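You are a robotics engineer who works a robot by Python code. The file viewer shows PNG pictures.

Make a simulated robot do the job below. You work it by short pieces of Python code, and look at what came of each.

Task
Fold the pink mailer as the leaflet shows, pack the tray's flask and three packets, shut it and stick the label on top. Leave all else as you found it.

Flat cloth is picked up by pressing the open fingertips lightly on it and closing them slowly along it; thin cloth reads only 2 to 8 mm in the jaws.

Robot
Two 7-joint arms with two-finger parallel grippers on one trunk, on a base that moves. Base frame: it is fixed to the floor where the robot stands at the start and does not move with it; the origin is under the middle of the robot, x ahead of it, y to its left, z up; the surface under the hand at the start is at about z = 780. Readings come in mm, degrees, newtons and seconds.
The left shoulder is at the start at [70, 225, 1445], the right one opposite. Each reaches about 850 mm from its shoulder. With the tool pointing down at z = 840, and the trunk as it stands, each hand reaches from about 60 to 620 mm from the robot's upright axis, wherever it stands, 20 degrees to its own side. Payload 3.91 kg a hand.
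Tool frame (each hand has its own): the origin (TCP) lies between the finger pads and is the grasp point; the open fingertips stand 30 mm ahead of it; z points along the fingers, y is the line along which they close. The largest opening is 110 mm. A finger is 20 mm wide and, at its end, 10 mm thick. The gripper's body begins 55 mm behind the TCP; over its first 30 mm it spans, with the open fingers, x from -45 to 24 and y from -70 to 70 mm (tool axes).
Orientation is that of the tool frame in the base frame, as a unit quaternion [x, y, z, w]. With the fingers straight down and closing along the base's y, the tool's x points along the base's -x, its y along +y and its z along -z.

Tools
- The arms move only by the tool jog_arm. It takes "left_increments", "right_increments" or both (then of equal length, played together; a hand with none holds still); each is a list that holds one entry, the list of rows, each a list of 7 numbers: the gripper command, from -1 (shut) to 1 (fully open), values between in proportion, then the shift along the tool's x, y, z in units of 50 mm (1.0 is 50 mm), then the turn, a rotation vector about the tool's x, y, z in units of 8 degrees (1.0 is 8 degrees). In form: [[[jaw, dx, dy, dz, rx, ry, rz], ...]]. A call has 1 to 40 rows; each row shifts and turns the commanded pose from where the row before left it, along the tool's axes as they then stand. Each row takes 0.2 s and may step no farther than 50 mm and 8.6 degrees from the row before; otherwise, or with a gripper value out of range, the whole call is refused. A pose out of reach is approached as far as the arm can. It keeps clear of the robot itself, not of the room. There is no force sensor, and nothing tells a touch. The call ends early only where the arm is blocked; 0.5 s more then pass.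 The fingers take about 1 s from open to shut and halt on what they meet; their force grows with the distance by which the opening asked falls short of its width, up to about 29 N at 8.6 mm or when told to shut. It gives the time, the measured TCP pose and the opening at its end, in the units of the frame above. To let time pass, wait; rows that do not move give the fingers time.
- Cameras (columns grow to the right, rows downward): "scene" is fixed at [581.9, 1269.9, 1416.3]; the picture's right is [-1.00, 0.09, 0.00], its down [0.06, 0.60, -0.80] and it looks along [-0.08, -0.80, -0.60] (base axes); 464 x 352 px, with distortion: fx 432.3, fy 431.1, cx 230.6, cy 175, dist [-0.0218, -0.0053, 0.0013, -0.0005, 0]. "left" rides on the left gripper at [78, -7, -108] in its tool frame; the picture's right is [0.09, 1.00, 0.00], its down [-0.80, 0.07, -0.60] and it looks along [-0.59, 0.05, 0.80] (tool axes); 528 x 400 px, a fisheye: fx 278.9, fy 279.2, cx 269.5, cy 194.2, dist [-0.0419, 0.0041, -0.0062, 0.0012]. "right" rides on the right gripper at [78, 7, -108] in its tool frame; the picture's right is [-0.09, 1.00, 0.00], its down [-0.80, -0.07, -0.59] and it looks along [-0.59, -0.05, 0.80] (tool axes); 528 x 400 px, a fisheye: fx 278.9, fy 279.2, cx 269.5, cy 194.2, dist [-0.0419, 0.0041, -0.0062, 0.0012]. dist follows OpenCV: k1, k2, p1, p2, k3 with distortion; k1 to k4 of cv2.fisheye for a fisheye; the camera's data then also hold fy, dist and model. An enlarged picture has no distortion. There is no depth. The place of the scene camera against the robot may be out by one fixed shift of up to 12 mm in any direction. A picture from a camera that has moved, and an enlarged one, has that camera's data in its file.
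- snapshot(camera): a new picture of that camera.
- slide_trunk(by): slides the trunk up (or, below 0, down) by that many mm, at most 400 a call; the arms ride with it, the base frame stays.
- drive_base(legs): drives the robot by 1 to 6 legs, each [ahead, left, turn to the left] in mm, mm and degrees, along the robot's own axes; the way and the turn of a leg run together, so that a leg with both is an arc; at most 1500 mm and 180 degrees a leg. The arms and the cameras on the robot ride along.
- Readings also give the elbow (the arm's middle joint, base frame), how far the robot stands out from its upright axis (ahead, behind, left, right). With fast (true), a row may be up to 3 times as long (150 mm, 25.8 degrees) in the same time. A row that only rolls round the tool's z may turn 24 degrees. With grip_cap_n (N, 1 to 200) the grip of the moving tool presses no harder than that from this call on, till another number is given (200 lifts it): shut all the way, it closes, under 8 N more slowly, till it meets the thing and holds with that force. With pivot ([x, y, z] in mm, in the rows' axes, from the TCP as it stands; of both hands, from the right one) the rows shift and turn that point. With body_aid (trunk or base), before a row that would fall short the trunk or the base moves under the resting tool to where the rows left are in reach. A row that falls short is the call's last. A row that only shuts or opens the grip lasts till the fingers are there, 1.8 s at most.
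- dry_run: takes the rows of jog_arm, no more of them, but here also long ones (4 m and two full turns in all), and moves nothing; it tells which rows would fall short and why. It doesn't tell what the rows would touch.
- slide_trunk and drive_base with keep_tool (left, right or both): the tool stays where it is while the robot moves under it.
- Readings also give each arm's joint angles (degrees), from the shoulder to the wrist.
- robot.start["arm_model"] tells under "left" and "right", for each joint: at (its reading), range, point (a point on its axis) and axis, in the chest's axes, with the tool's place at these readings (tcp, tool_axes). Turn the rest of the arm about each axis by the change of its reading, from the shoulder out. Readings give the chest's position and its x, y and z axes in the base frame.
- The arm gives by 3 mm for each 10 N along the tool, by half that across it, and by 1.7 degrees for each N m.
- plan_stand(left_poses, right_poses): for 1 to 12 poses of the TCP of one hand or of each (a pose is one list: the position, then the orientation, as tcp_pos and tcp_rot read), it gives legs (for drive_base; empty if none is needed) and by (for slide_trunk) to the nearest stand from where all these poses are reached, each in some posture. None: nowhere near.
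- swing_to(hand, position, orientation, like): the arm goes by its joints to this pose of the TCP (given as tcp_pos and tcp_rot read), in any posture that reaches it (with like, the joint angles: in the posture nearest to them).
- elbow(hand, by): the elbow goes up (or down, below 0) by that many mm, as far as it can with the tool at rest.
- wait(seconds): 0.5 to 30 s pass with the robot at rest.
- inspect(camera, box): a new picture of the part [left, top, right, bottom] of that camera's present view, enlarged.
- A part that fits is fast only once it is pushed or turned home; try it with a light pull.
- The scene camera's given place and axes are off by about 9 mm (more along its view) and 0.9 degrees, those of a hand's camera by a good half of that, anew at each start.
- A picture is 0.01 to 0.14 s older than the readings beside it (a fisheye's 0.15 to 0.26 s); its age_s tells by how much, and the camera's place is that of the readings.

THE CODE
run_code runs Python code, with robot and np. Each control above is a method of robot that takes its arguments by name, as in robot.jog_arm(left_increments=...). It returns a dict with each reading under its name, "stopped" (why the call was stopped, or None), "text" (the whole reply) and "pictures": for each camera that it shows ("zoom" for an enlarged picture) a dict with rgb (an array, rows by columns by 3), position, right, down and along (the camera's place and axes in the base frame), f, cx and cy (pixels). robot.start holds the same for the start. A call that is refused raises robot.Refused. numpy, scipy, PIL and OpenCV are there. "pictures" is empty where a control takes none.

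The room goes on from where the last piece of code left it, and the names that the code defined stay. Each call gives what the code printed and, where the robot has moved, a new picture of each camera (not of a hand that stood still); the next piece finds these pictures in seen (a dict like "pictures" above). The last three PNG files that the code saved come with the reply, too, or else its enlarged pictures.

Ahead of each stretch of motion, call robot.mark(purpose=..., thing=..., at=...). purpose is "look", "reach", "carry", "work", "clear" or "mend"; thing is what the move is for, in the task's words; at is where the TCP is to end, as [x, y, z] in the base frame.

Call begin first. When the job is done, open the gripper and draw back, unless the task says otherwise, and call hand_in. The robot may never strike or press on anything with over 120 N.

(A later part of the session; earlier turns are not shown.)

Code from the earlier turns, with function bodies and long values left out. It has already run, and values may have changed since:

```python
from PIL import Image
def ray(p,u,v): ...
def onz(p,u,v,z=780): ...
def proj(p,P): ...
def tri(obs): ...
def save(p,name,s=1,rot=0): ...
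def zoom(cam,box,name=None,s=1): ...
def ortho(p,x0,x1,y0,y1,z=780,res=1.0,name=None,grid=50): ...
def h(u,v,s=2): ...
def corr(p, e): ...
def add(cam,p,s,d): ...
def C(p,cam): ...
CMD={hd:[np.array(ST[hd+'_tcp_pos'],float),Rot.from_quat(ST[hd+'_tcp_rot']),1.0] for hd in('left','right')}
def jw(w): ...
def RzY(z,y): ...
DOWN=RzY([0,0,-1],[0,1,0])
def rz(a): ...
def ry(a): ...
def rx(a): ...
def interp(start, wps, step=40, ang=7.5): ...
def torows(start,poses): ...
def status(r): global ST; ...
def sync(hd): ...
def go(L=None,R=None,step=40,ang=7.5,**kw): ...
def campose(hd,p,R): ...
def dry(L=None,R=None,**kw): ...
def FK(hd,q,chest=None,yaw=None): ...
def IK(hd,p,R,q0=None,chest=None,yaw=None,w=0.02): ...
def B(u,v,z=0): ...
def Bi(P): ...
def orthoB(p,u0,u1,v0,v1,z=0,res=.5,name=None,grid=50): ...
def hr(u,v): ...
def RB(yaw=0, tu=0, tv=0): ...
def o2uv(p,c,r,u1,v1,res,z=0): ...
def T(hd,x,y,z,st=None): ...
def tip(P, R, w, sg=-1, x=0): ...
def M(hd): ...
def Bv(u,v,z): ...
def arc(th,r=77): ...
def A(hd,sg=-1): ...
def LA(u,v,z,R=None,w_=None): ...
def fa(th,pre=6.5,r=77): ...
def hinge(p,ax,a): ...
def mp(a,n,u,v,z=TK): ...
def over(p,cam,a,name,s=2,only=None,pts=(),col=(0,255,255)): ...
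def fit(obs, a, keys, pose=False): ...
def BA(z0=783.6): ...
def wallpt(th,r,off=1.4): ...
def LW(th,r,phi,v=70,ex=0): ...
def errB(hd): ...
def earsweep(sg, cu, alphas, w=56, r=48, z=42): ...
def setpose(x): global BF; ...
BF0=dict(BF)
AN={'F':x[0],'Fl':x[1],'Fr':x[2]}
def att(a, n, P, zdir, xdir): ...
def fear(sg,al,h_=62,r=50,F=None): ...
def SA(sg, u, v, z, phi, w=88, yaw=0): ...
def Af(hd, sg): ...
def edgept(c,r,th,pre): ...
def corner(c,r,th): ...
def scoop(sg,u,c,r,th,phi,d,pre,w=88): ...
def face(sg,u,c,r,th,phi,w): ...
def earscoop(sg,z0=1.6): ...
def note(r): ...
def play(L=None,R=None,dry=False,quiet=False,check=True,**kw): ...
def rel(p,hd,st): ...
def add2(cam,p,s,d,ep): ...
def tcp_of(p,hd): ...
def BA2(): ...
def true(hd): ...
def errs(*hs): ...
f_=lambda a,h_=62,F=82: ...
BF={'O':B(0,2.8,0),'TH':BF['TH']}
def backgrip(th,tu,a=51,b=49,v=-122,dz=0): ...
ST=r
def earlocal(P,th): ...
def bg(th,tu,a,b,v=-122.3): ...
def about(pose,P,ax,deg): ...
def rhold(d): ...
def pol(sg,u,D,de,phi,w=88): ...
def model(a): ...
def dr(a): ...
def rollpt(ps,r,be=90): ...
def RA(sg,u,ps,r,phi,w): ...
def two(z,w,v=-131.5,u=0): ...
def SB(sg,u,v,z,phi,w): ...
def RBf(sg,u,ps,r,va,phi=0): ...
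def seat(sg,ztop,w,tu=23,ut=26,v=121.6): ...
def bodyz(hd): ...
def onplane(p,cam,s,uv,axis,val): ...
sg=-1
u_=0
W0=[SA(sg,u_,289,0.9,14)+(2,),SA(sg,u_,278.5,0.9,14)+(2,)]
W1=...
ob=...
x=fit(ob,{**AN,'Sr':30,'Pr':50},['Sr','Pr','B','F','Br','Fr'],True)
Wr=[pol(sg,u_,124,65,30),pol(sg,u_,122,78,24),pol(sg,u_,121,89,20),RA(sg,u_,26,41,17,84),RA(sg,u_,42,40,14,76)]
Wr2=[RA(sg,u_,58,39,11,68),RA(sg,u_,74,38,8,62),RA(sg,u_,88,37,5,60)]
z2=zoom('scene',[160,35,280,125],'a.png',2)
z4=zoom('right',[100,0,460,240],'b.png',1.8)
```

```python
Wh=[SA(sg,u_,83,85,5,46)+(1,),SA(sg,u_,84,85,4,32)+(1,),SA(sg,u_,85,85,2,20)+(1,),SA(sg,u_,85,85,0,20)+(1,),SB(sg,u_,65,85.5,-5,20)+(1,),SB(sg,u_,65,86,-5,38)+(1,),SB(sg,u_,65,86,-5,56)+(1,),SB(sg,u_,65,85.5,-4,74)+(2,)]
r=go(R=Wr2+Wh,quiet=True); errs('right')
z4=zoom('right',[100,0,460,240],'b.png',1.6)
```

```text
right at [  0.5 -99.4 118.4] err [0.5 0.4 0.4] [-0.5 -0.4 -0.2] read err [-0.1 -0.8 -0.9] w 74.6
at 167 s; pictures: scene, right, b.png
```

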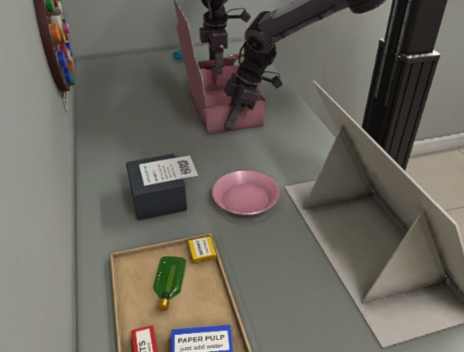

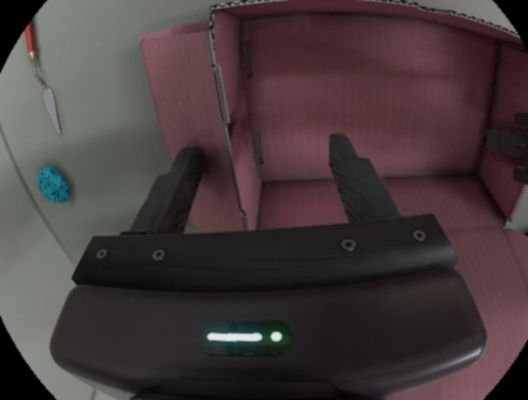

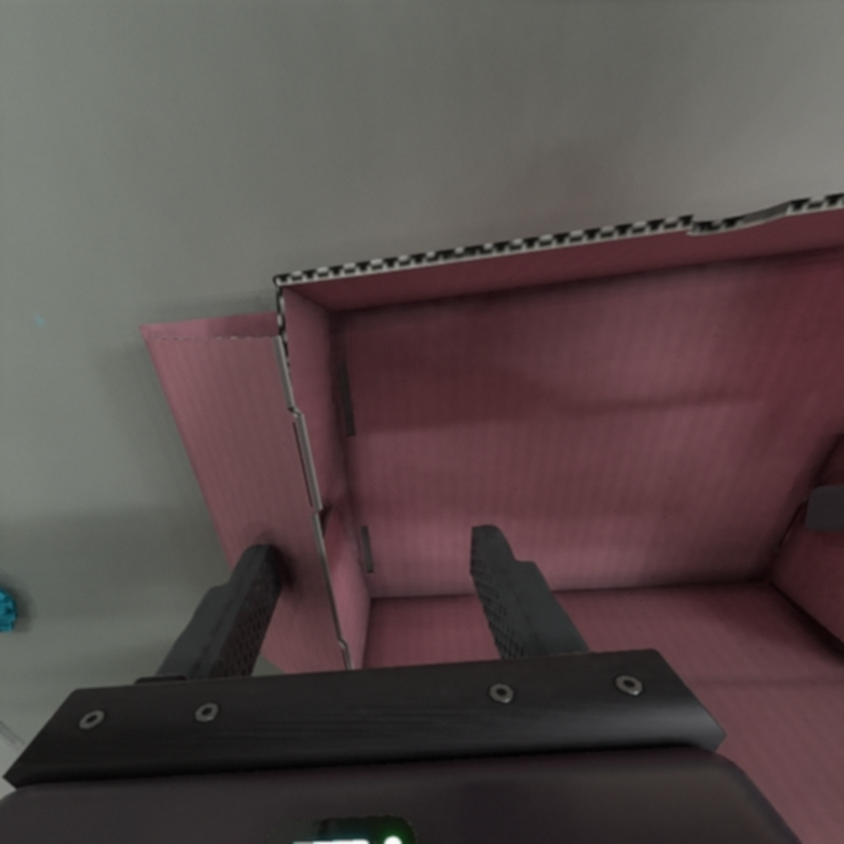

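```python
robot.mark(purpose='mend',thing='pink mailer, right inner wall',at=B(0,-235,160).tolist())
Wm=[SA(sg,0,152,106,2,66)+(1,),SA(sg,0,175,128,8,44)+(1,),SA(sg,0,212,142,15,20)+(1,),SA(sg,0,246,136,22,14)+(1,)]
r=go(R=Wm,quiet=True); errs('right')
z2=zoom('scene',[160,25,280,115],'a.png',2)
z4=zoom('right',[100,0,460,240],'b.png',1.6)
```

```text
right at [  -1.4 -253.2  166.3] err [-1.4 -2.5 -0.1] [-0.3 -0.4 -0.2] read err [-2.  -2.3  0.5] w 14.4
at 169 s; pictures: scene, right, a.png, b.png
```

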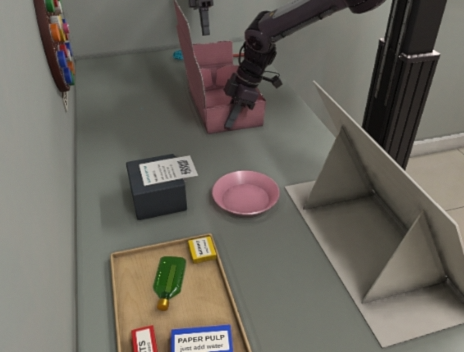

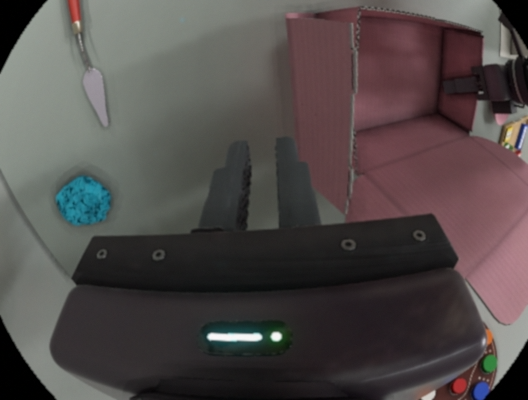

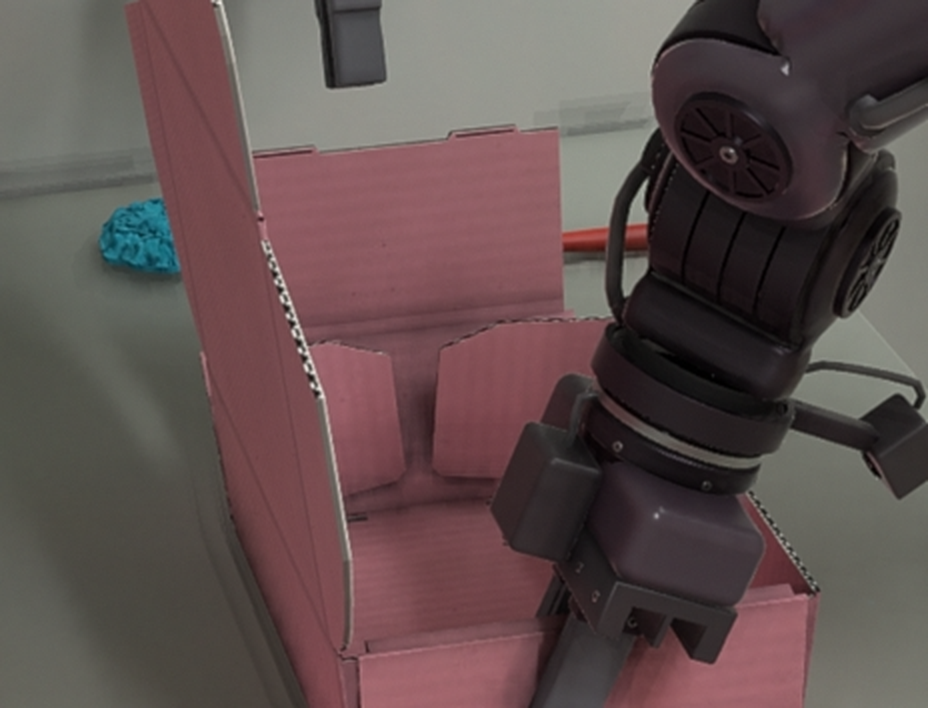

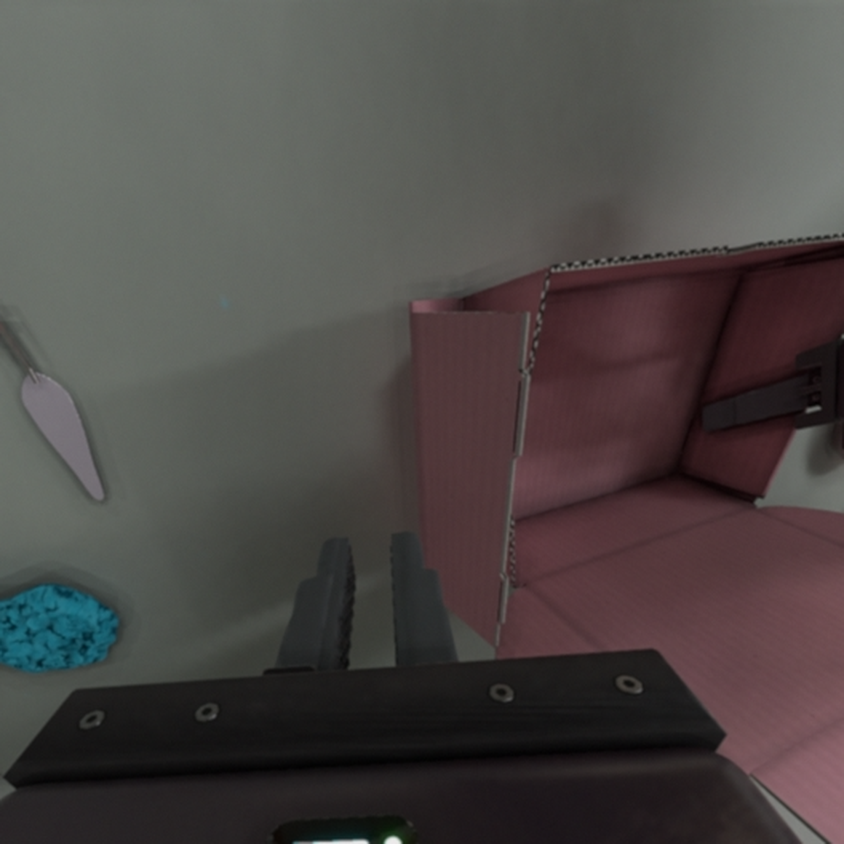

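```python
def SBb(sg,u,v,z,phi,w):
    R=RB(0,0,-sg*phi); return (B(u,sg*v,z)-R.apply([0,-sg*(w/2+9),30]),R,jw(w),1)
def polb(D,de,phi,w): t=np.radians(de); return SBb(sg,0,124.5+D*np.cos(t),1.4+D*np.sin(t),phi,w)
W1=[SBb(sg,0,200,104,22,14),polb(117,62,22,14),polb(116,75,18,14),polb(115,88,14,16),polb(114,100,10,24),SBb(sg,0,*rollpt(62,46),6,38),SBb(sg,0,*rollpt(72,48),3,52),SBb(sg,0,*rollpt(82,52),0,60)]
W2=[RBf(sg,0,96,46,138),RBf(sg,0,106,48,135),RBf(sg,0,116,51,131),RBf(sg,0,127,53,129),RBf(sg,0,138,54,128),RBf(sg,0,149,55,128)]
robot.mark(purpose='work',thing='pink mailer, right inner wall',at=W2[-1][0].tolist())
r=go(R=W1,quiet=True); errs('right')
z4=zoom('right',[100,0,460,240],'b.png',1.6)
print(dry(R=W2)['text'])
```

```text
right at [  -0.  -105.1  121.4] err [-0.   2.8 -1.2] [-0.2 -0.3 -0. ] read err [-0.3  2.5 -1. ] w 60.6
every row is in reach
at 171 s; pictures: scene, right, b.png
```

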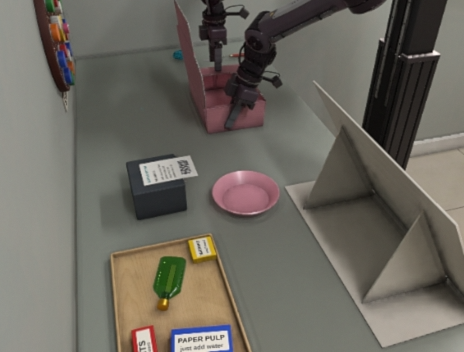

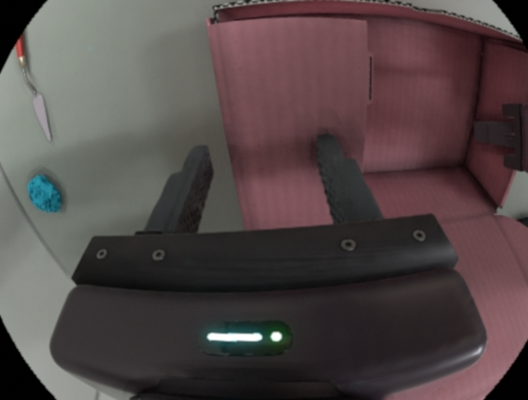

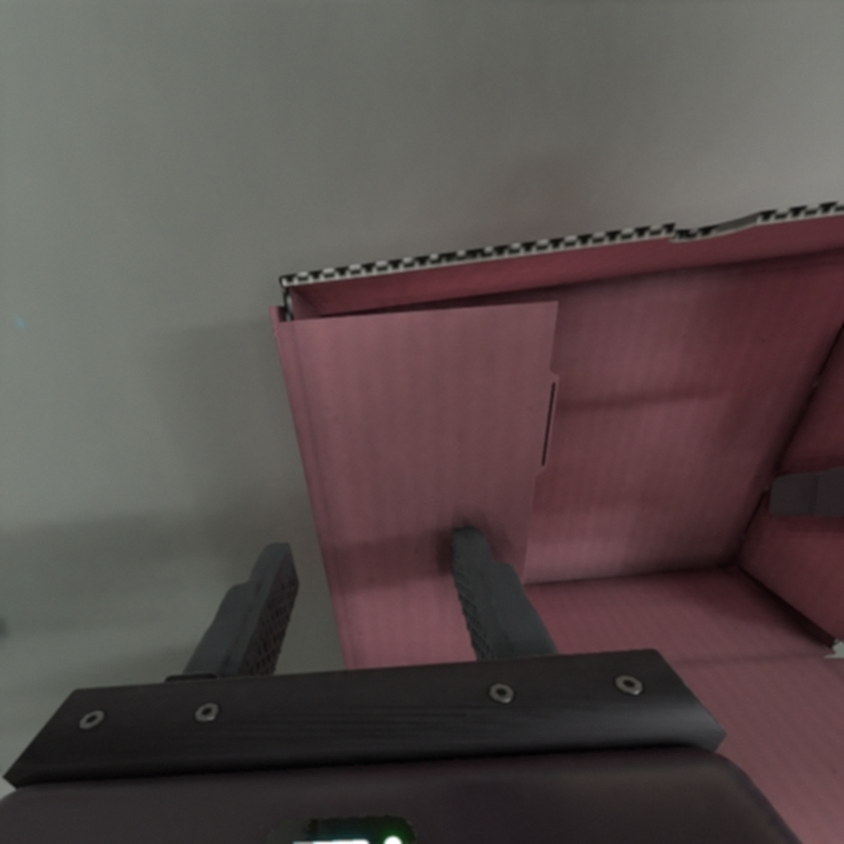

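```python
print(sg, BF)
for w in W2: print(np.round(Bi(w[0]),1), w[2:], np.round(w[1].apply([0,0,1]) if hasattr(w[1],'apply') else w[1][:,2],2))
for k in CMD: print(k, np.round(Bi(CMD[k][0]),1), CMD[k][2])
```

```text
-1 {'O': array([496.5, 136. , 780.5]), 'TH': np.float64(9.148342613314227)}
[  -0.  -105.9  109.9] (0.16772342547487895, 1) [ 0.  0. -1.]
[  -0.  -103.9  101. ] (0.13122880942710013, 1) [ 0.  0. -1.]
[   0.  -101.8   91.3] (0.06299142894143617, 1) [ 0.  0. -1.]
[  -0.  -102.3   81.1] (-0.027503701539407954, 1) [ 0.  0. -1.]
[   0.  -104.6   72.1] (-0.1501503950676638, 1) [ 0.  0. -1.]
[   0.  -108.4   64.3] (-0.2856231584201453, 1) [ 0.  0. -1.]
left [  9.  122.4  42.7] -1.0
right [   0.  -107.9  122.5] 0.09090909090909083
at 171 s; pictures: none, as the robot has not moved
```

```python
robot.mark(purpose="work",thing="mailer's right inner wall",at=list(W2[-1][0]))
r=go(R=W2)
errs()
```

```text
left [488.  259.4 826.4] err [2.1 1.1 3.2] [-0.2 -0.4  0.1] w 9.0 J [  58   29 -105   84  -36  -41  129]
right [513.8  31.  844.5] err [ 0.1  2.  -0.3] [-0.1  0.1  0. ] w 39.6 J [ 59  25 -93  72 -65 -21 133]
t 172.9 stopped None base [27.8, 68.2, 10.0] chest [34.5, 73.0, 1368.3]
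left at [ 11.8 123.4  46.2] err [2.7 1.  3.5] [-0.2 -0.4  0.1] read err [2.2 0.8 3.2] w 9.0
right at [  -0.6 -105.8   63.2] err [-0.6  2.5 -1.1] [0.1 0.  0.1] read err [ 0.4  1.9 -0.3] w 39.6
at 173 s; pictures: scene, right
```

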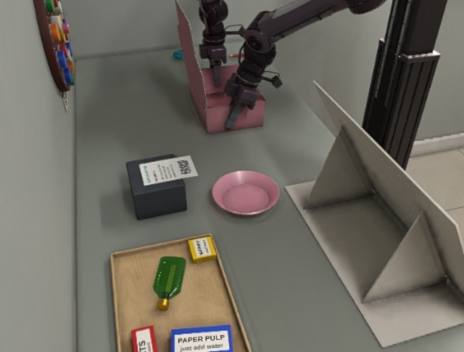

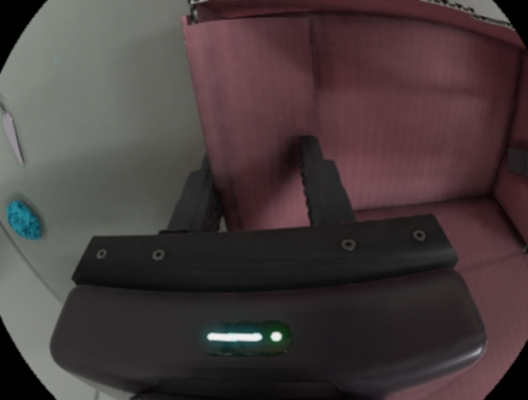

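```python
z1=zoom('right',[150,0,400,190],'z1.png',1)
z2=zoom('scene',[170,40,290,135],'z2.png',1)
```

```text
at 173 s; pictures: z1.png, z2.png
```

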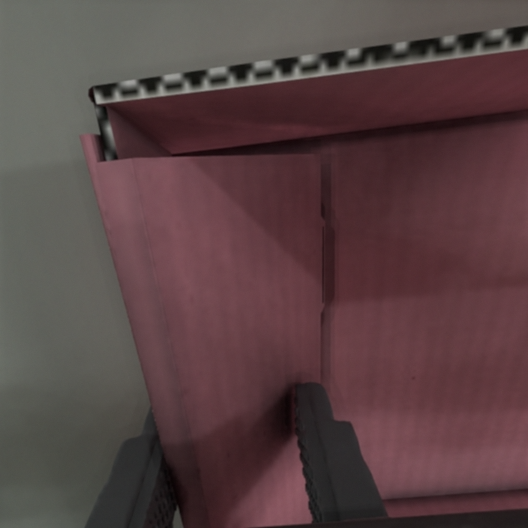

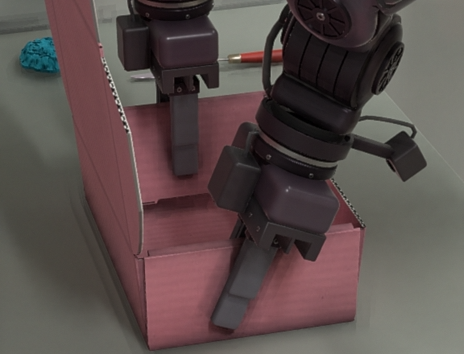

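```python
W3=[RBf(sg,0,159,56,127.5),RBf(sg,0,168,57,127),(B(0,-120.3,52),RB(),jw(14),1)]
for w in W3: print(np.round(Bi(w[0]),1), (w[2]+1)*55)
robot.mark(purpose="work",thing="mailer's right inner wall",at=list(W3[-1][0]))
r=go(R=W3)
errs()
z1=zoom('right',[150,0,400,190],'z1.png',1)
z2=zoom('scene',[170,40,290,135],'z2.png',1)
```

```text
[  -0.  -112.1   58.4] 30.766774670798625
[   0.  -115.9   54.2] 22.184765337533406
[  -0.  -120.3   52. ] 13.999999999999998
left [487.9 259.1 826.4] err [2.  0.8 3.2] [-0.2 -0.3  0.1] w 9.0 J [  58   29 -105   83  -36  -40  129]
right [514.1  19.6 835.1] err [-1.5  2.3  2.6] [ 0.7 -0.1  0.3] w 20.2 J [ 59  27 -95  71 -62 -20 131]
t 173.9 stopped None base [27.7, 68.2, 10.0] chest [32.0, 72.2, 1369.2]
left at [ 11.6 123.   46.3] err [2.5 0.7 3.5] [-0.2 -0.4  0.1] read err [2.1 0.5 3.2] w 9.0
right at [   0.1 -116.    56.5] err [0.1 4.3 4.5] [ 0.7 -0.4  0.2] read err [-1.1  2.6  2.6] w 20.2
at 174 s; pictures: scene, right, z1.png, z2.png
```

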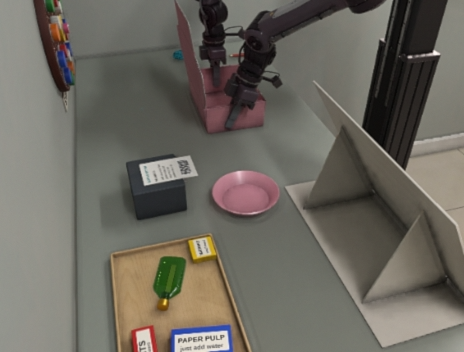

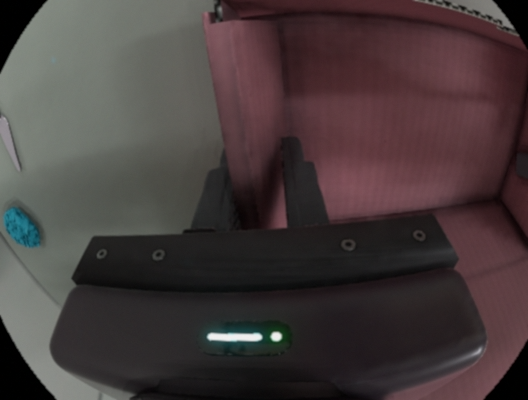

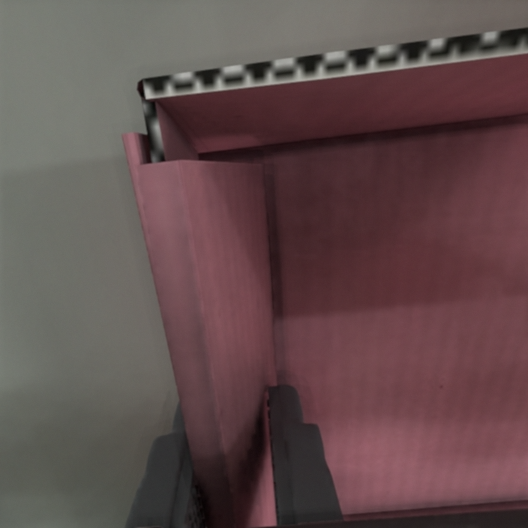

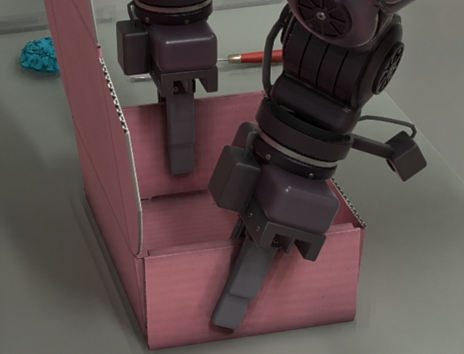

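```python
W4=[seat(-1,88,19,v=120.5),seat(-1,86,6,v=122.5)+(2,),seat(-1,82,6,v=122.5)+(1,),seat(-1,78,6,v=122.5)+(1,)]
print(dry(R=W4)['text'][:600])
for w in W4: print(np.round(Bi(w[0]),1), (w[2]+1)*55)
```

```text
every row is in reach
[  14.3 -120.5   46.7] 19.0
[  14.3 -122.5   44.7] 6.000000000000002
[  14.3 -122.5   40.7] 6.000000000000002
[  14.3 -122.5   36.7] 6.000000000000002
at 174 s; pictures: scene
```

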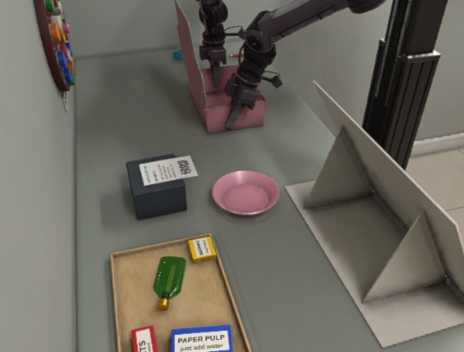

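```python
robot.mark(purpose="work",thing="mailer's right inner wall (tabs)",at=list(W4[-1][0]))
r=go(R=W4)
errs(); print(bodyz('right'))
z1=zoom('right',[170,0,360,200],'z1.png',1)
z2=zoom('scene',[170,40,290,135],'z2.png',1)
```

```text
left [488.  259.5 825.2] err [2.1 1.2 2. ] [ 0.  -0.3  0.8] w 9.0 J [  58   29 -104   83  -36  -40  130]
right [529.7  18.1 820.4] err [-0.4  0.7  3.2] [-0.1 -0.1  0.6] w 9.9 J [  57   34 -104   84  -34  -39  125]
t 176.2 stopped None base [27.8, 68.2, 10.0] chest [32.2, 71.6, 1369.4]
left at [ 13.1 122.6  45.2] err [4.  0.2 2.4] [-0.1 -0.2  0.7] read err [2.2 0.9 2. ] w 9.0
right at [  13.8 -121.9   41.6] err [-0.5  0.6  4.9] [-0.1 -0.   0.6] read err [-0.2  0.8  3.2] w 9.9
(array([ -29.8, -122.3,   82.9]), array([  16.4, -121.9,   10.1]))
at 176 s; pictures: scene, right, z1.png, z2.png
```

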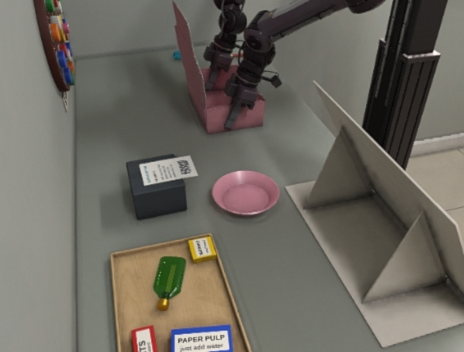

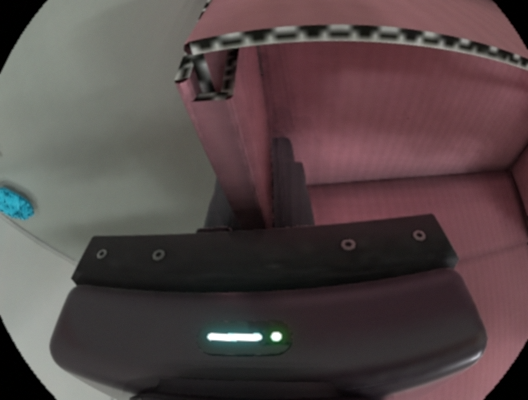

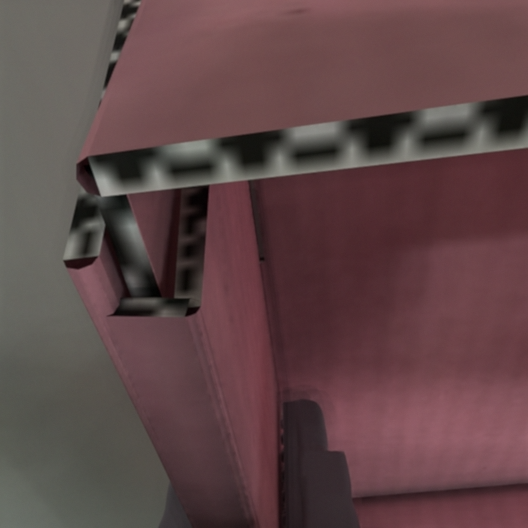

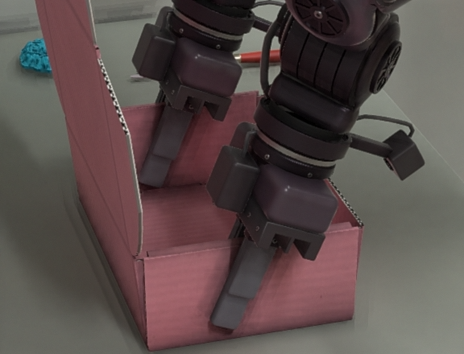

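```python
r=go(R=[seat(-1,73,6,v=122.5)+(1,),seat(-1,67.5,6,v=122.5)+(1,)])
errs(); print(bodyz('right'))
z1=zoom('right',[170,0,360,200],'z1.png',1)
```

```text
left [488.  259.5 825.2] err [2.1 1.2 2. ] [ 0.  -0.3  0.8] w 9.0 J [  58   29 -104   82  -36  -40  130]
right [530.4  18.1 816.5] err [0.3 0.7 9.8] [-0.1  0.2  0.4] w 9.9 J [  56   33 -103   83  -33  -38  125]
t 176.8 stopped None base [27.8, 68.1, 10.0] chest [30.4, 71.0, 1369.7]
left at [ 13.1 122.6  45.2] err [4.  0.2 2.4] [-0.1 -0.2  0.7] read err [2.2 0.9 2. ] w 9.0
right at [  13.6 -121.6   37.3] err [-0.6  0.9 11. ] [0.  0.2 0.5] read err [0.5 0.7 9.8] w 9.9
(array([ -29.8, -122. ,   78.7]), array([  16. , -121.6,    5.7]))
at 177 s; pictures: scene, right, z1.png
```

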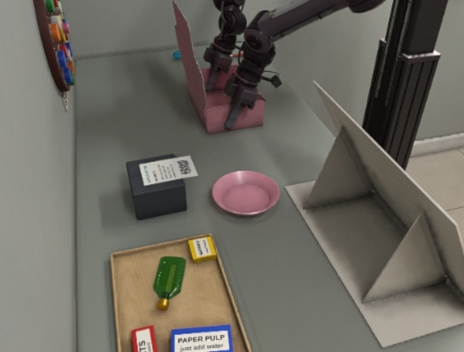

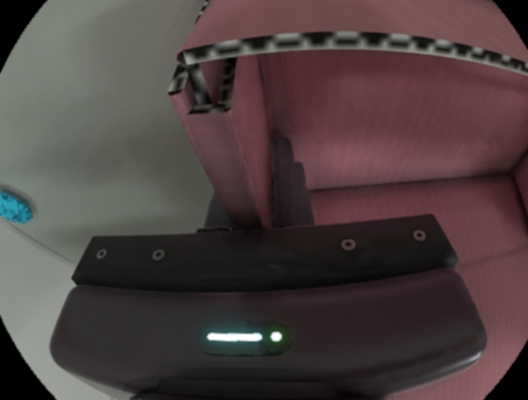

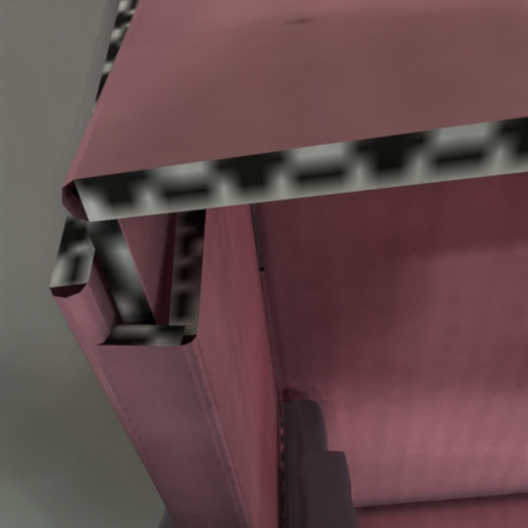

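```python
r=go(R=[seat(-1,62,6,v=122.5)+(1,)])
errs(); print(bodyz('right'))
z1=zoom('right',[170,0,360,200],'z1.png',1)
```

```text
left [488.  259.5 825.2] err [2.1 1.2 2. ] [ 0.  -0.3  0.8] w 9.0 J [  58   29 -104   82  -36  -40  130]
right [529.5  18.6 815.3] err [-0.6  1.2 14.1] [-0.1  0.7  0.4] w 9.9 J [  56   33 -103   82  -34  -38  125]
t 177.2 stopped None base [27.8, 68.1, 10.0] chest [28.7, 71.2, 1369.0]
left at [ 13.1 122.6  45.2] err [4.  0.2 2.4] [-0.1 -0.2  0.7] read err [2.2 0.9 2. ] w 9.0
right at [  14.2 -122.8   36. ] err [-0.1 -0.3 15.3] [-0.   0.6  0.4] read err [-0.3  1.3 14.1] w 9.9
(array([ -29. , -123.1,   77.7]), array([  16.4, -122.8,    4.5]))
at 177 s; pictures: scene, z1.png
```

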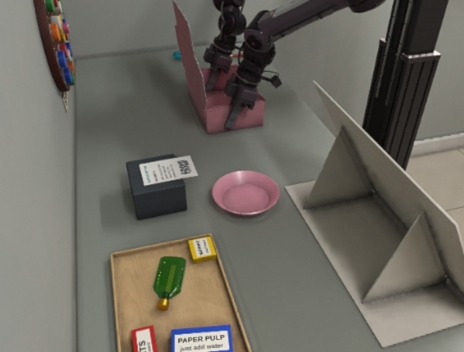

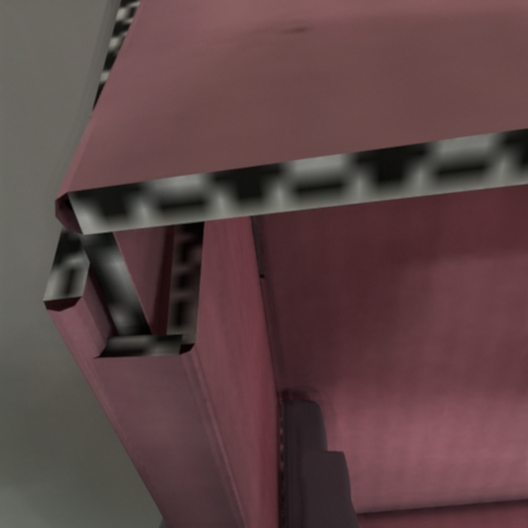

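```python
zl=zoom('left',[170,0,360,200],'z2.png',1)
z1=zoom('right',[200,30,320,160],'z1.png',1)
```

```text
at 177 s; pictures: z2.png, z1.png
```

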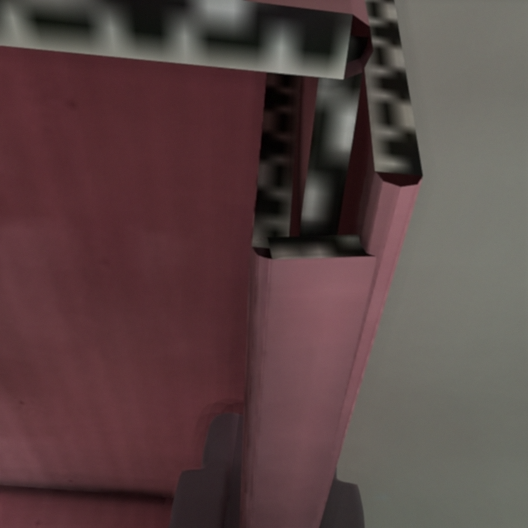

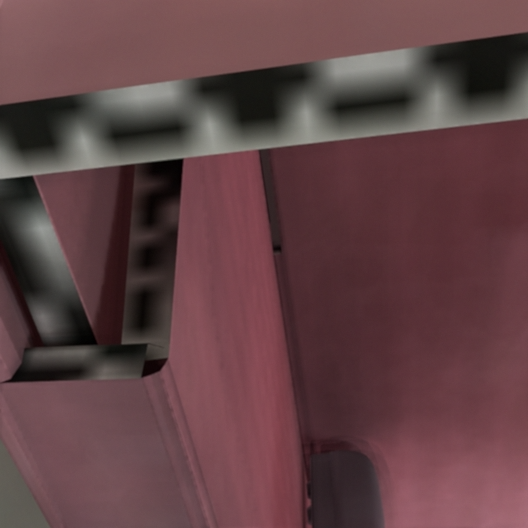

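```python
W5=[seat(-1,70,6,v=122.5)+(1,),seat(-1,77,8,v=122.5)+(1,),seat(-1,80,18,v=122)+(1,),seat(-1,86,30,v=121)+(1,)]
robot.mark(purpose="clear",thing="mailer's right wall",at=list(W5[-1][0]))
r=go(R=W5)
errs(); print(bodyz('right'))
z1=zoom('right',[170,0,360,200],'z1.png',1)
```

```text
left [487.5 259.4 825.2] err [1.6 1.1 2. ] [-0.1 -0.3  0.3] w 9.0 J [  58   29 -105   83  -36  -40  130]
right [529.   19.2 823.9] err [-0.8  0.4 -1.3] [-0.5 -0.2 -0.4] w 30.2 J [  56   34 -102   85  -35  -41  126]
t 178.7 stopped None base [27.8, 68.2, 10.0] chest [32.9, 71.4, 1369.1]
left at [ 12.4 123.1  45.7] err [3.4 0.7 3. ] [-0.  -0.2  0.2] read err [1.7 0.9 2. ] w 9.0
right at [  13.4 -121.7   44.7] err [-0.9 -0.7 -0.1] [-0.4 -0.3 -0.3] read err [-0.7  0.5 -1.3] w 30.2
(array([ -30.4, -121.2,   85.7]), array([  16. , -121.9,   13.2]))
at 179 s; pictures: scene, right, z1.png
```

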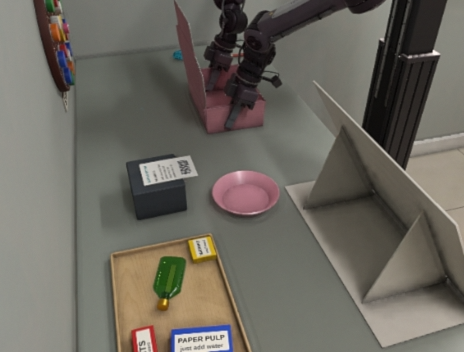

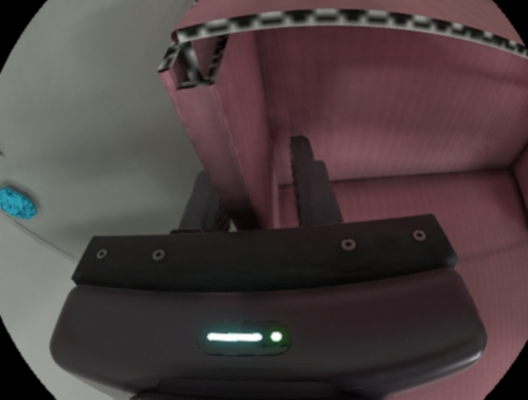

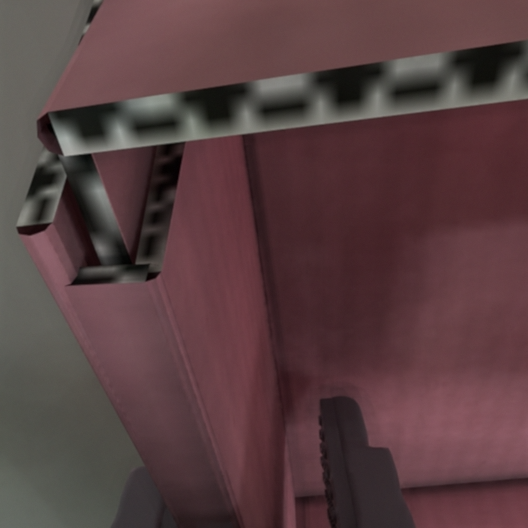

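```python
print(ST['text'])
print({k:(v if k not in('pictures','text','arm_model') else '..') for k,v in robot.start.items()})
for c in ('left','right'): save(robot.start['pictures'][c],'s_'+c+'.png',1.5)
zt=zoom('scene',[90,210,270,352],'z1.png',2)
```

```text
clock: 178.7
left_tcp_pos: [487.5, 259.4, 825.2]
left_tcp_rot: [-0.084, 0.976, 0.016, 0.201]
left_grip_width: 9.0
left_joint angles: [58.1, 29.2, -104.7, 83.3, -36.1, -40.5, 129.6]
left_elbow: [263.5, 474.8, 1221.2]
right_tcp_pos: [529.0, 19.2, 823.9]
right_tcp_rot: [-0.076, 0.977, 0.011, 0.2]
right_grip_width: 30.2
right_joint angles: [56.0, 34.2, -102.2, 85.0, -34.6, -40.7, 125.8]
right_elbow: [372.7, -252.3, 1222.4]
right joints allow a turn about the tool's z of: [180.0, -330.0]
trunk travel left (down, up): [-865.0, 75.0]
robot x, y, heading: [27.8, 68.2, 10.0]
stands out: [505.0, 265.0, 430.0, 452.0]
chest position: [32.9, 71.4, 1369.1]
chest axes: [[0.9849, 0.1732, -0.0037], [-0.1732, 0.9849, 0.0002], [0.0037, 0.0004, 1.0]]
{'stopped': None, 'text': '..', 'clock': 0.0, 'left_tcp_pos': [452.9, 362.4, 985.2], 'left_tcp_rot': [0.001, 1.0, 0.0, -0.001], 'left_grip_width': 110.0, 'left_joint angles': [4.1, 3.1, 15.8, 93.1, 13.8, -98.0, -29.7], 'left_elbow': [113.1, 246.3, 1148.3], 'right_tcp_pos': [434.2, -88.7, 923.8], 'right_tcp_rot': [0.001, 1.0, 0.001, 0.0], 'right_grip_width': 110.2, 'right_joint angles': [1.2, -0.7, -21.9, 87.2, 7.6, -88.4, 14.3], 'right_elbow': [95.7, -214.0, 1144.7], 'trunk travel left (down, up)': [-940.0, 0.0], 'robot x, y, heading': [1.6, -3.6, -0.1], 'stands out': [503.0, 265.0, 432.0, 283.0], 'chest position': [4.7, 0.9, 1445.2], 'chest axes': [[1.0, 0.0, -0.003], [0.0, 1.0, -0.0008], [0.003, 0.0008, 1.0]], 'pictures': '..', 'arm_model': '..'}
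at 179 s; pictures: s_left.png, s_right.png, z1.png
```

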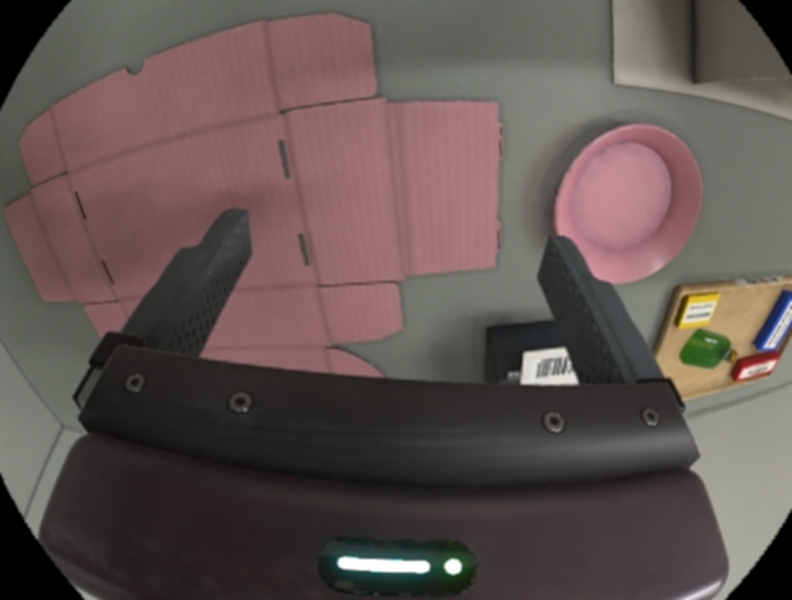

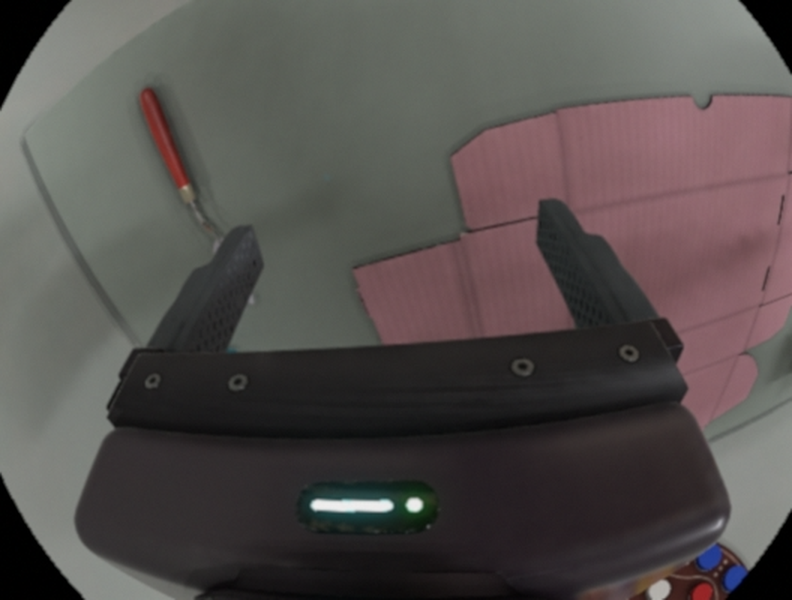

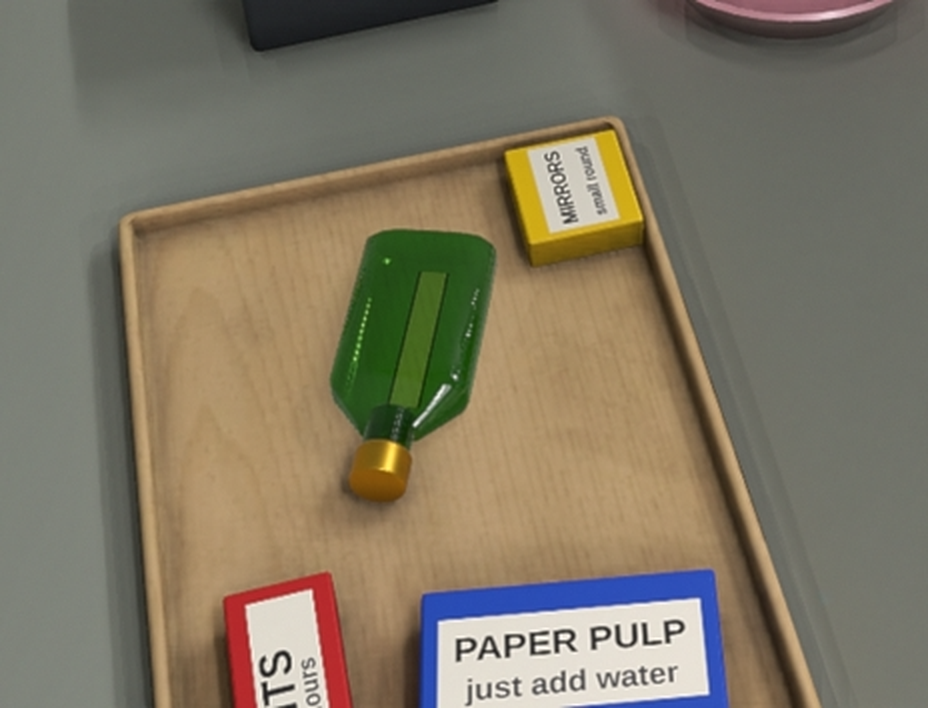

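```python
def T0i(P): return rz(-BF0['TH']).apply(np.array(P,float)-BF0['O'])
def T0(u,v,z): return BF0['O']+rz(BF0['TH']).apply([u,v,z])
print(BF0)
sc=C(zt,'scene')
def s0(px,py,z): return np.round(T0i(onz(sc,*h(px,py,2),780.5+z)),1)
print('tray corners z=18',[s0(*q,18) for q in [(125,220),(615,120),(160,705),(812,705)]])
for z in (20,26,32): print('yellow top',z,[s0(*q,z) for q in [(504,152),(614,130),(643,219),(527,238)]])
print('yellow bottom',[s0(*q,5) for q in [(533,265),(641,246)]])
for z in (30,45,60): print('blue',z,[s0(*q,z) for q in [(422,594),(713,571),(420,705),(728,705)]])
for z in (30,45,60): print('red',z,[s0(*q,z) for q in [(223,598),(329,573),(235,705),(354,705)]])
for z in (18,): print('flask',z,[s0(*q,z) for q in [(365,245),(496,252),(330,385),(468,408),(378,480),(430,232)]])
pl=robot.start['pictures']['left']
im=Image.fromarray(pl['rgb']).crop((420,165,528,285)).resize((108*8,120*8),Image.BICUBIC); im.save('z2.png')
```

```text
{'O': array([545.8, 163.7, 780.8]), 'TH': np.float64(10.38943412415665)}
tray corners z=18 [array([305.5, 494.5,  17.7]), array([112.5, 494.4,  17.7]), array([307.4, 699.2,  17.7]), array([112.7, 754.3,  17.7])]
yellow top 20 [array([159.1, 501.3,  19.7]), array([114.6, 501.5,  19.7]), array([114.9, 549.9,  19.7]), array([159.4, 547.1,  19.7])]
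yellow top 26 [array([159.9, 506.9,  25.7]), array([115.8, 507.2,  25.7]), array([116.1, 555.1,  25.7]), array([160.2, 552.3,  25.7])]
yellow top 32 [array([160.6, 512.6,  31.7]), array([116.9, 512.8,  31.7]), array([117.2, 560.2,  31.7]), array([160.9, 557.5,  31.7])]
yellow bottom [array([158.1, 547.8,   4.7]), array([116.1, 550. ,   4.7])]
blue 30 [array([223. , 691.2,  29.7]), array([131.7, 708.5,  29.7]), array([229.8, 728.2,  29.7]), array([139.7, 753.8,  29.7])]
blue 45 [array([223.3, 700.9,  44.7]), array([134.2, 717.8,  44.7]), array([230. , 737. ,  44.7]), array([142. , 761.9,  44.7])]
blue 60 [array([223.6, 710.6,  59.7]), array([136.8, 727. ,  59.7]), array([230.1, 745.8,  59.7]), array([144.4, 770.1,  59.7])]
red 30 [array([284. , 675.3,  29.7]), array([250.4, 675.6,  29.7]), array([284. , 712.9,  29.7]), array([249.2, 722.8,  29.7])]
red 45 [array([282.8, 685.4,  44.7]), array([250.1, 685.7,  44.7]), array([282.8, 722.1,  44.7]), array([248.8, 731.7,  44.7])]
red 60 [array([281.7, 695.5,  59.7]), array([249.7, 695.8,  59.7]), array([281.7, 731.2,  59.7]), array([248.5, 740.6,  59.7])]
flask 18 [array([218.9, 532. ,  17.7]), array([171.8, 548.9,  17.7]), array([240.3, 592.8,  17.7]), array([195. , 615.8,  17.7]), array([229.9, 636.6,  17.7]), array([194.1, 532.3,  17.7])]
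at 179 s; pictures: z2.png
```

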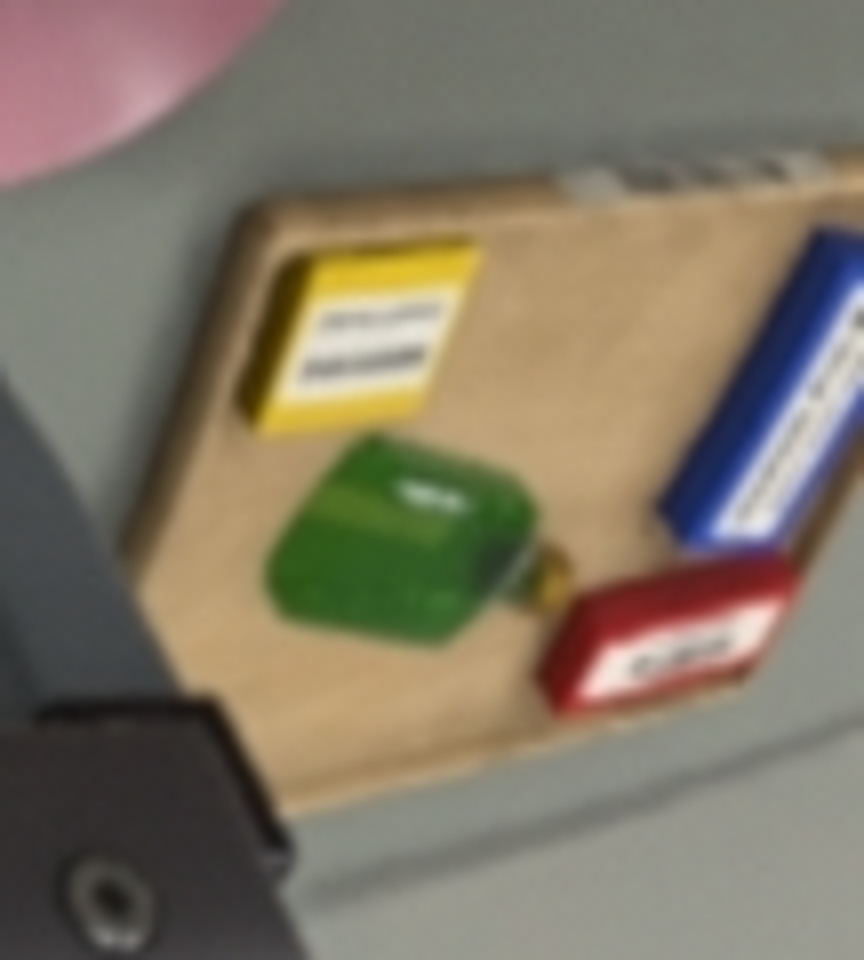

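```python
cl=C(pl,'left')
def lp(x,y): return (420+(x+.5)/8-.5,165+(y+.5)/8-.5)
def tr(a,b):
    X,e=tri([(sc,*h(*a,2)),(cl,*lp(*b))]); return np.round(T0i(X),1),np.round(e,1)
print('Y',tr((504,152),(258,435)),tr((614,130),(312,252)),tr((643,219),(485,238)),tr((527,238),(420,418)))
print('Bl',tr((422,594),(682,552)),tr((713,571),(852,235)))
print('R',tr((223,598),(556,718)),tr((329,573),(580,650)))
print('cap',tr((380,470),(548,580)))
print('tray',tr((615,120),(265,205)))
def l0(x,y,z): return np.round(T0i(onz(cl,*lp(x,y),780.5+z)),1)
for z in (25,30,35): print(z,'red far',l0(750,680,z),l0(800,570,z),'blue far',l0(790,545,z))
full=robot.snapshot(camera='scene')['pictures']['scene']; fs=C(full,'scene')
for nm,q in dict(topR=(314,81),topL=(464,207)).items():
    for z in (255,265,275): print(nm,z,np.round(T0i(onz(fs,*q,780.5+z)),1))
```

```text
Y (array([158.6, 500.9,  18.9]), array([0.6, 0.6])) (array([113. , 499.3,  16.4]), array([1.2, 1.2])) (array([113.1, 549.7,  18.2]), array([1.8, 1.8])) (array([158.9, 548.9,  21. ]), array([0.9, 0.9]))
Bl (array([222.6, 686.8,  22.8]), array([0.2, 0.2])) (array([126.5, 703.6,  18.9]), array([3.7, 3.7]))
R (array([284.2, 670.4,  21.7]), array([0.5, 0.5])) (array([253.5, 666.2,  19.4]), array([3.5, 3.5]))
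cap (array([227.6, 634.1,  18.4]), array([1.2, 1.2]))
tray (array([108.2, 488.1,   8.7]), array([3.1, 3.1]))
25 red far [289.1 768.2  24.7] [241.8 759.5  24.7] blue far [229.1 744.2  24.7]
30 red far [281.7 758.5  29.7] [235.2 750.   29.7] blue far [222.7 735.   29.7]
35 red far [274.3 748.9  34.7] [228.7 740.5  34.7] blue far [216.4 725.7  34.7]
topR 255 [-141.9  362.4  254.7]
topR 265 [-132.1  381.1  264.7]
topR 275 [-122.3  399.8  274.7]
topL 255 [-177.4  763.7  254.7]
topL 265 [-166.7  772.1  264.7]
topL 275 [-156.   780.4  274.7]
at 179 s; pictures: none, as the robot has not moved
```

```python
def R0(yaw=0,tu=0,tv=0): return rz(BF0['TH'])*rx(tv)*ry(-tu)*rz(yaw)*DOWN
def pose(P,R): return [float(x) for x in np.r_[P,R.as_quat()]]
def ps(poses):
    r=robot.plan_stand(left_poses=poses); print(r['text'].strip()[:500])
    try:
        legs=r['legs']
        x,y,hd=ST['robot x, y, heading']
        for a,l,t in legs or []:
            d=rz(hd+t/2).apply([a,l,0]); x+=d[0];y+=d[1];hd+=t
        print('  -> axis',np.round(T0i([x,y,780])[:2]),'heading',round(hd-BF0['TH'],1))
    except Exception as e: print(e)
print(T0i(BF['O']))
red=pose(T0(267,720,35),R0(90)); blue=pose(T0(180,725,35),R0(-10)); fl=pose(T0(207,572,38),R0(70)); box=pose(B(0,0,40),RB(0))
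ps([red]); ps([blue]); ps([red,blue,fl]); ps([red,blue,fl,box])
```

```text
[-53.5 -18.3  -0.3]
legs: [[0.0, 600.0, 0.0], [0.0, 0.0, -60.0]]
by: -300.0
  -> axis [-523.  599.] heading -60.4
legs: [[0.0, 525.0, 0.0], [0.0, 0.0, -30.0]]
by: -300.0
  -> axis [-523.  524.] heading -30.4
legs: [[0.0, 525.0, 0.0], [0.0, 0.0, -60.0]]
by: -300.0
  -> axis [-523.  524.] heading -60.4
legs: [[0.0, 450.0, 0.0], [0.0, 0.0, -60.0]]
by: -300.0
  -> axis [-524.  449.] heading -60.4
at 179 s; pictures: scene
```

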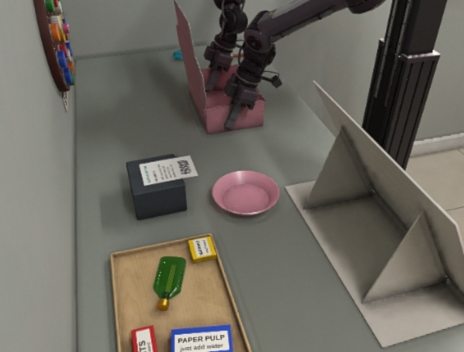

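```python
z1=zoom('right',[170,0,360,200],'z1.png',1)
for q in [(244,140),(262,270),(281,390)]: print(np.round(onplane(z1,'right',1,q,2,2.8),1))
for q in [(20,232),(68,286),(161,277),(50,125),(528,70)]: print('top',np.round(onplane(z1,'right',1,q,2,80),1))
zl=zoom('left',[170,0,360,200],'z2.png',1)
for q in [(422,180),(374,257),(252,250),(345,45),(0,15)]: print('top L',np.round(onplane(zl,'left',1,q,2,80),1))
z3=zoom('right',[240,20,310,130],'z3.png',1)
```

```text
[ -43.7 -118.     2.8]
[ -16.  -117.6    2.8]
[  23.7 -116.5    2.8]
top [ -76.4 -128.9   80. ]
top [ -71.9 -127.4   80. ]
top [ -71.9 -120.4   80. ]
top [ -82.5 -124.1   80. ]
top [-82.5 -96.9  80. ]
top L [-81.  125.1  80. ]
top L [-76.3 123.7  80. ]
top L [-75.9 116.5  80. ]
top L [-86.2 120.   80. ]
top L [-85.6 105.1  80. ]
at 179 s; pictures: z1.png, z2.png, z3.png
```

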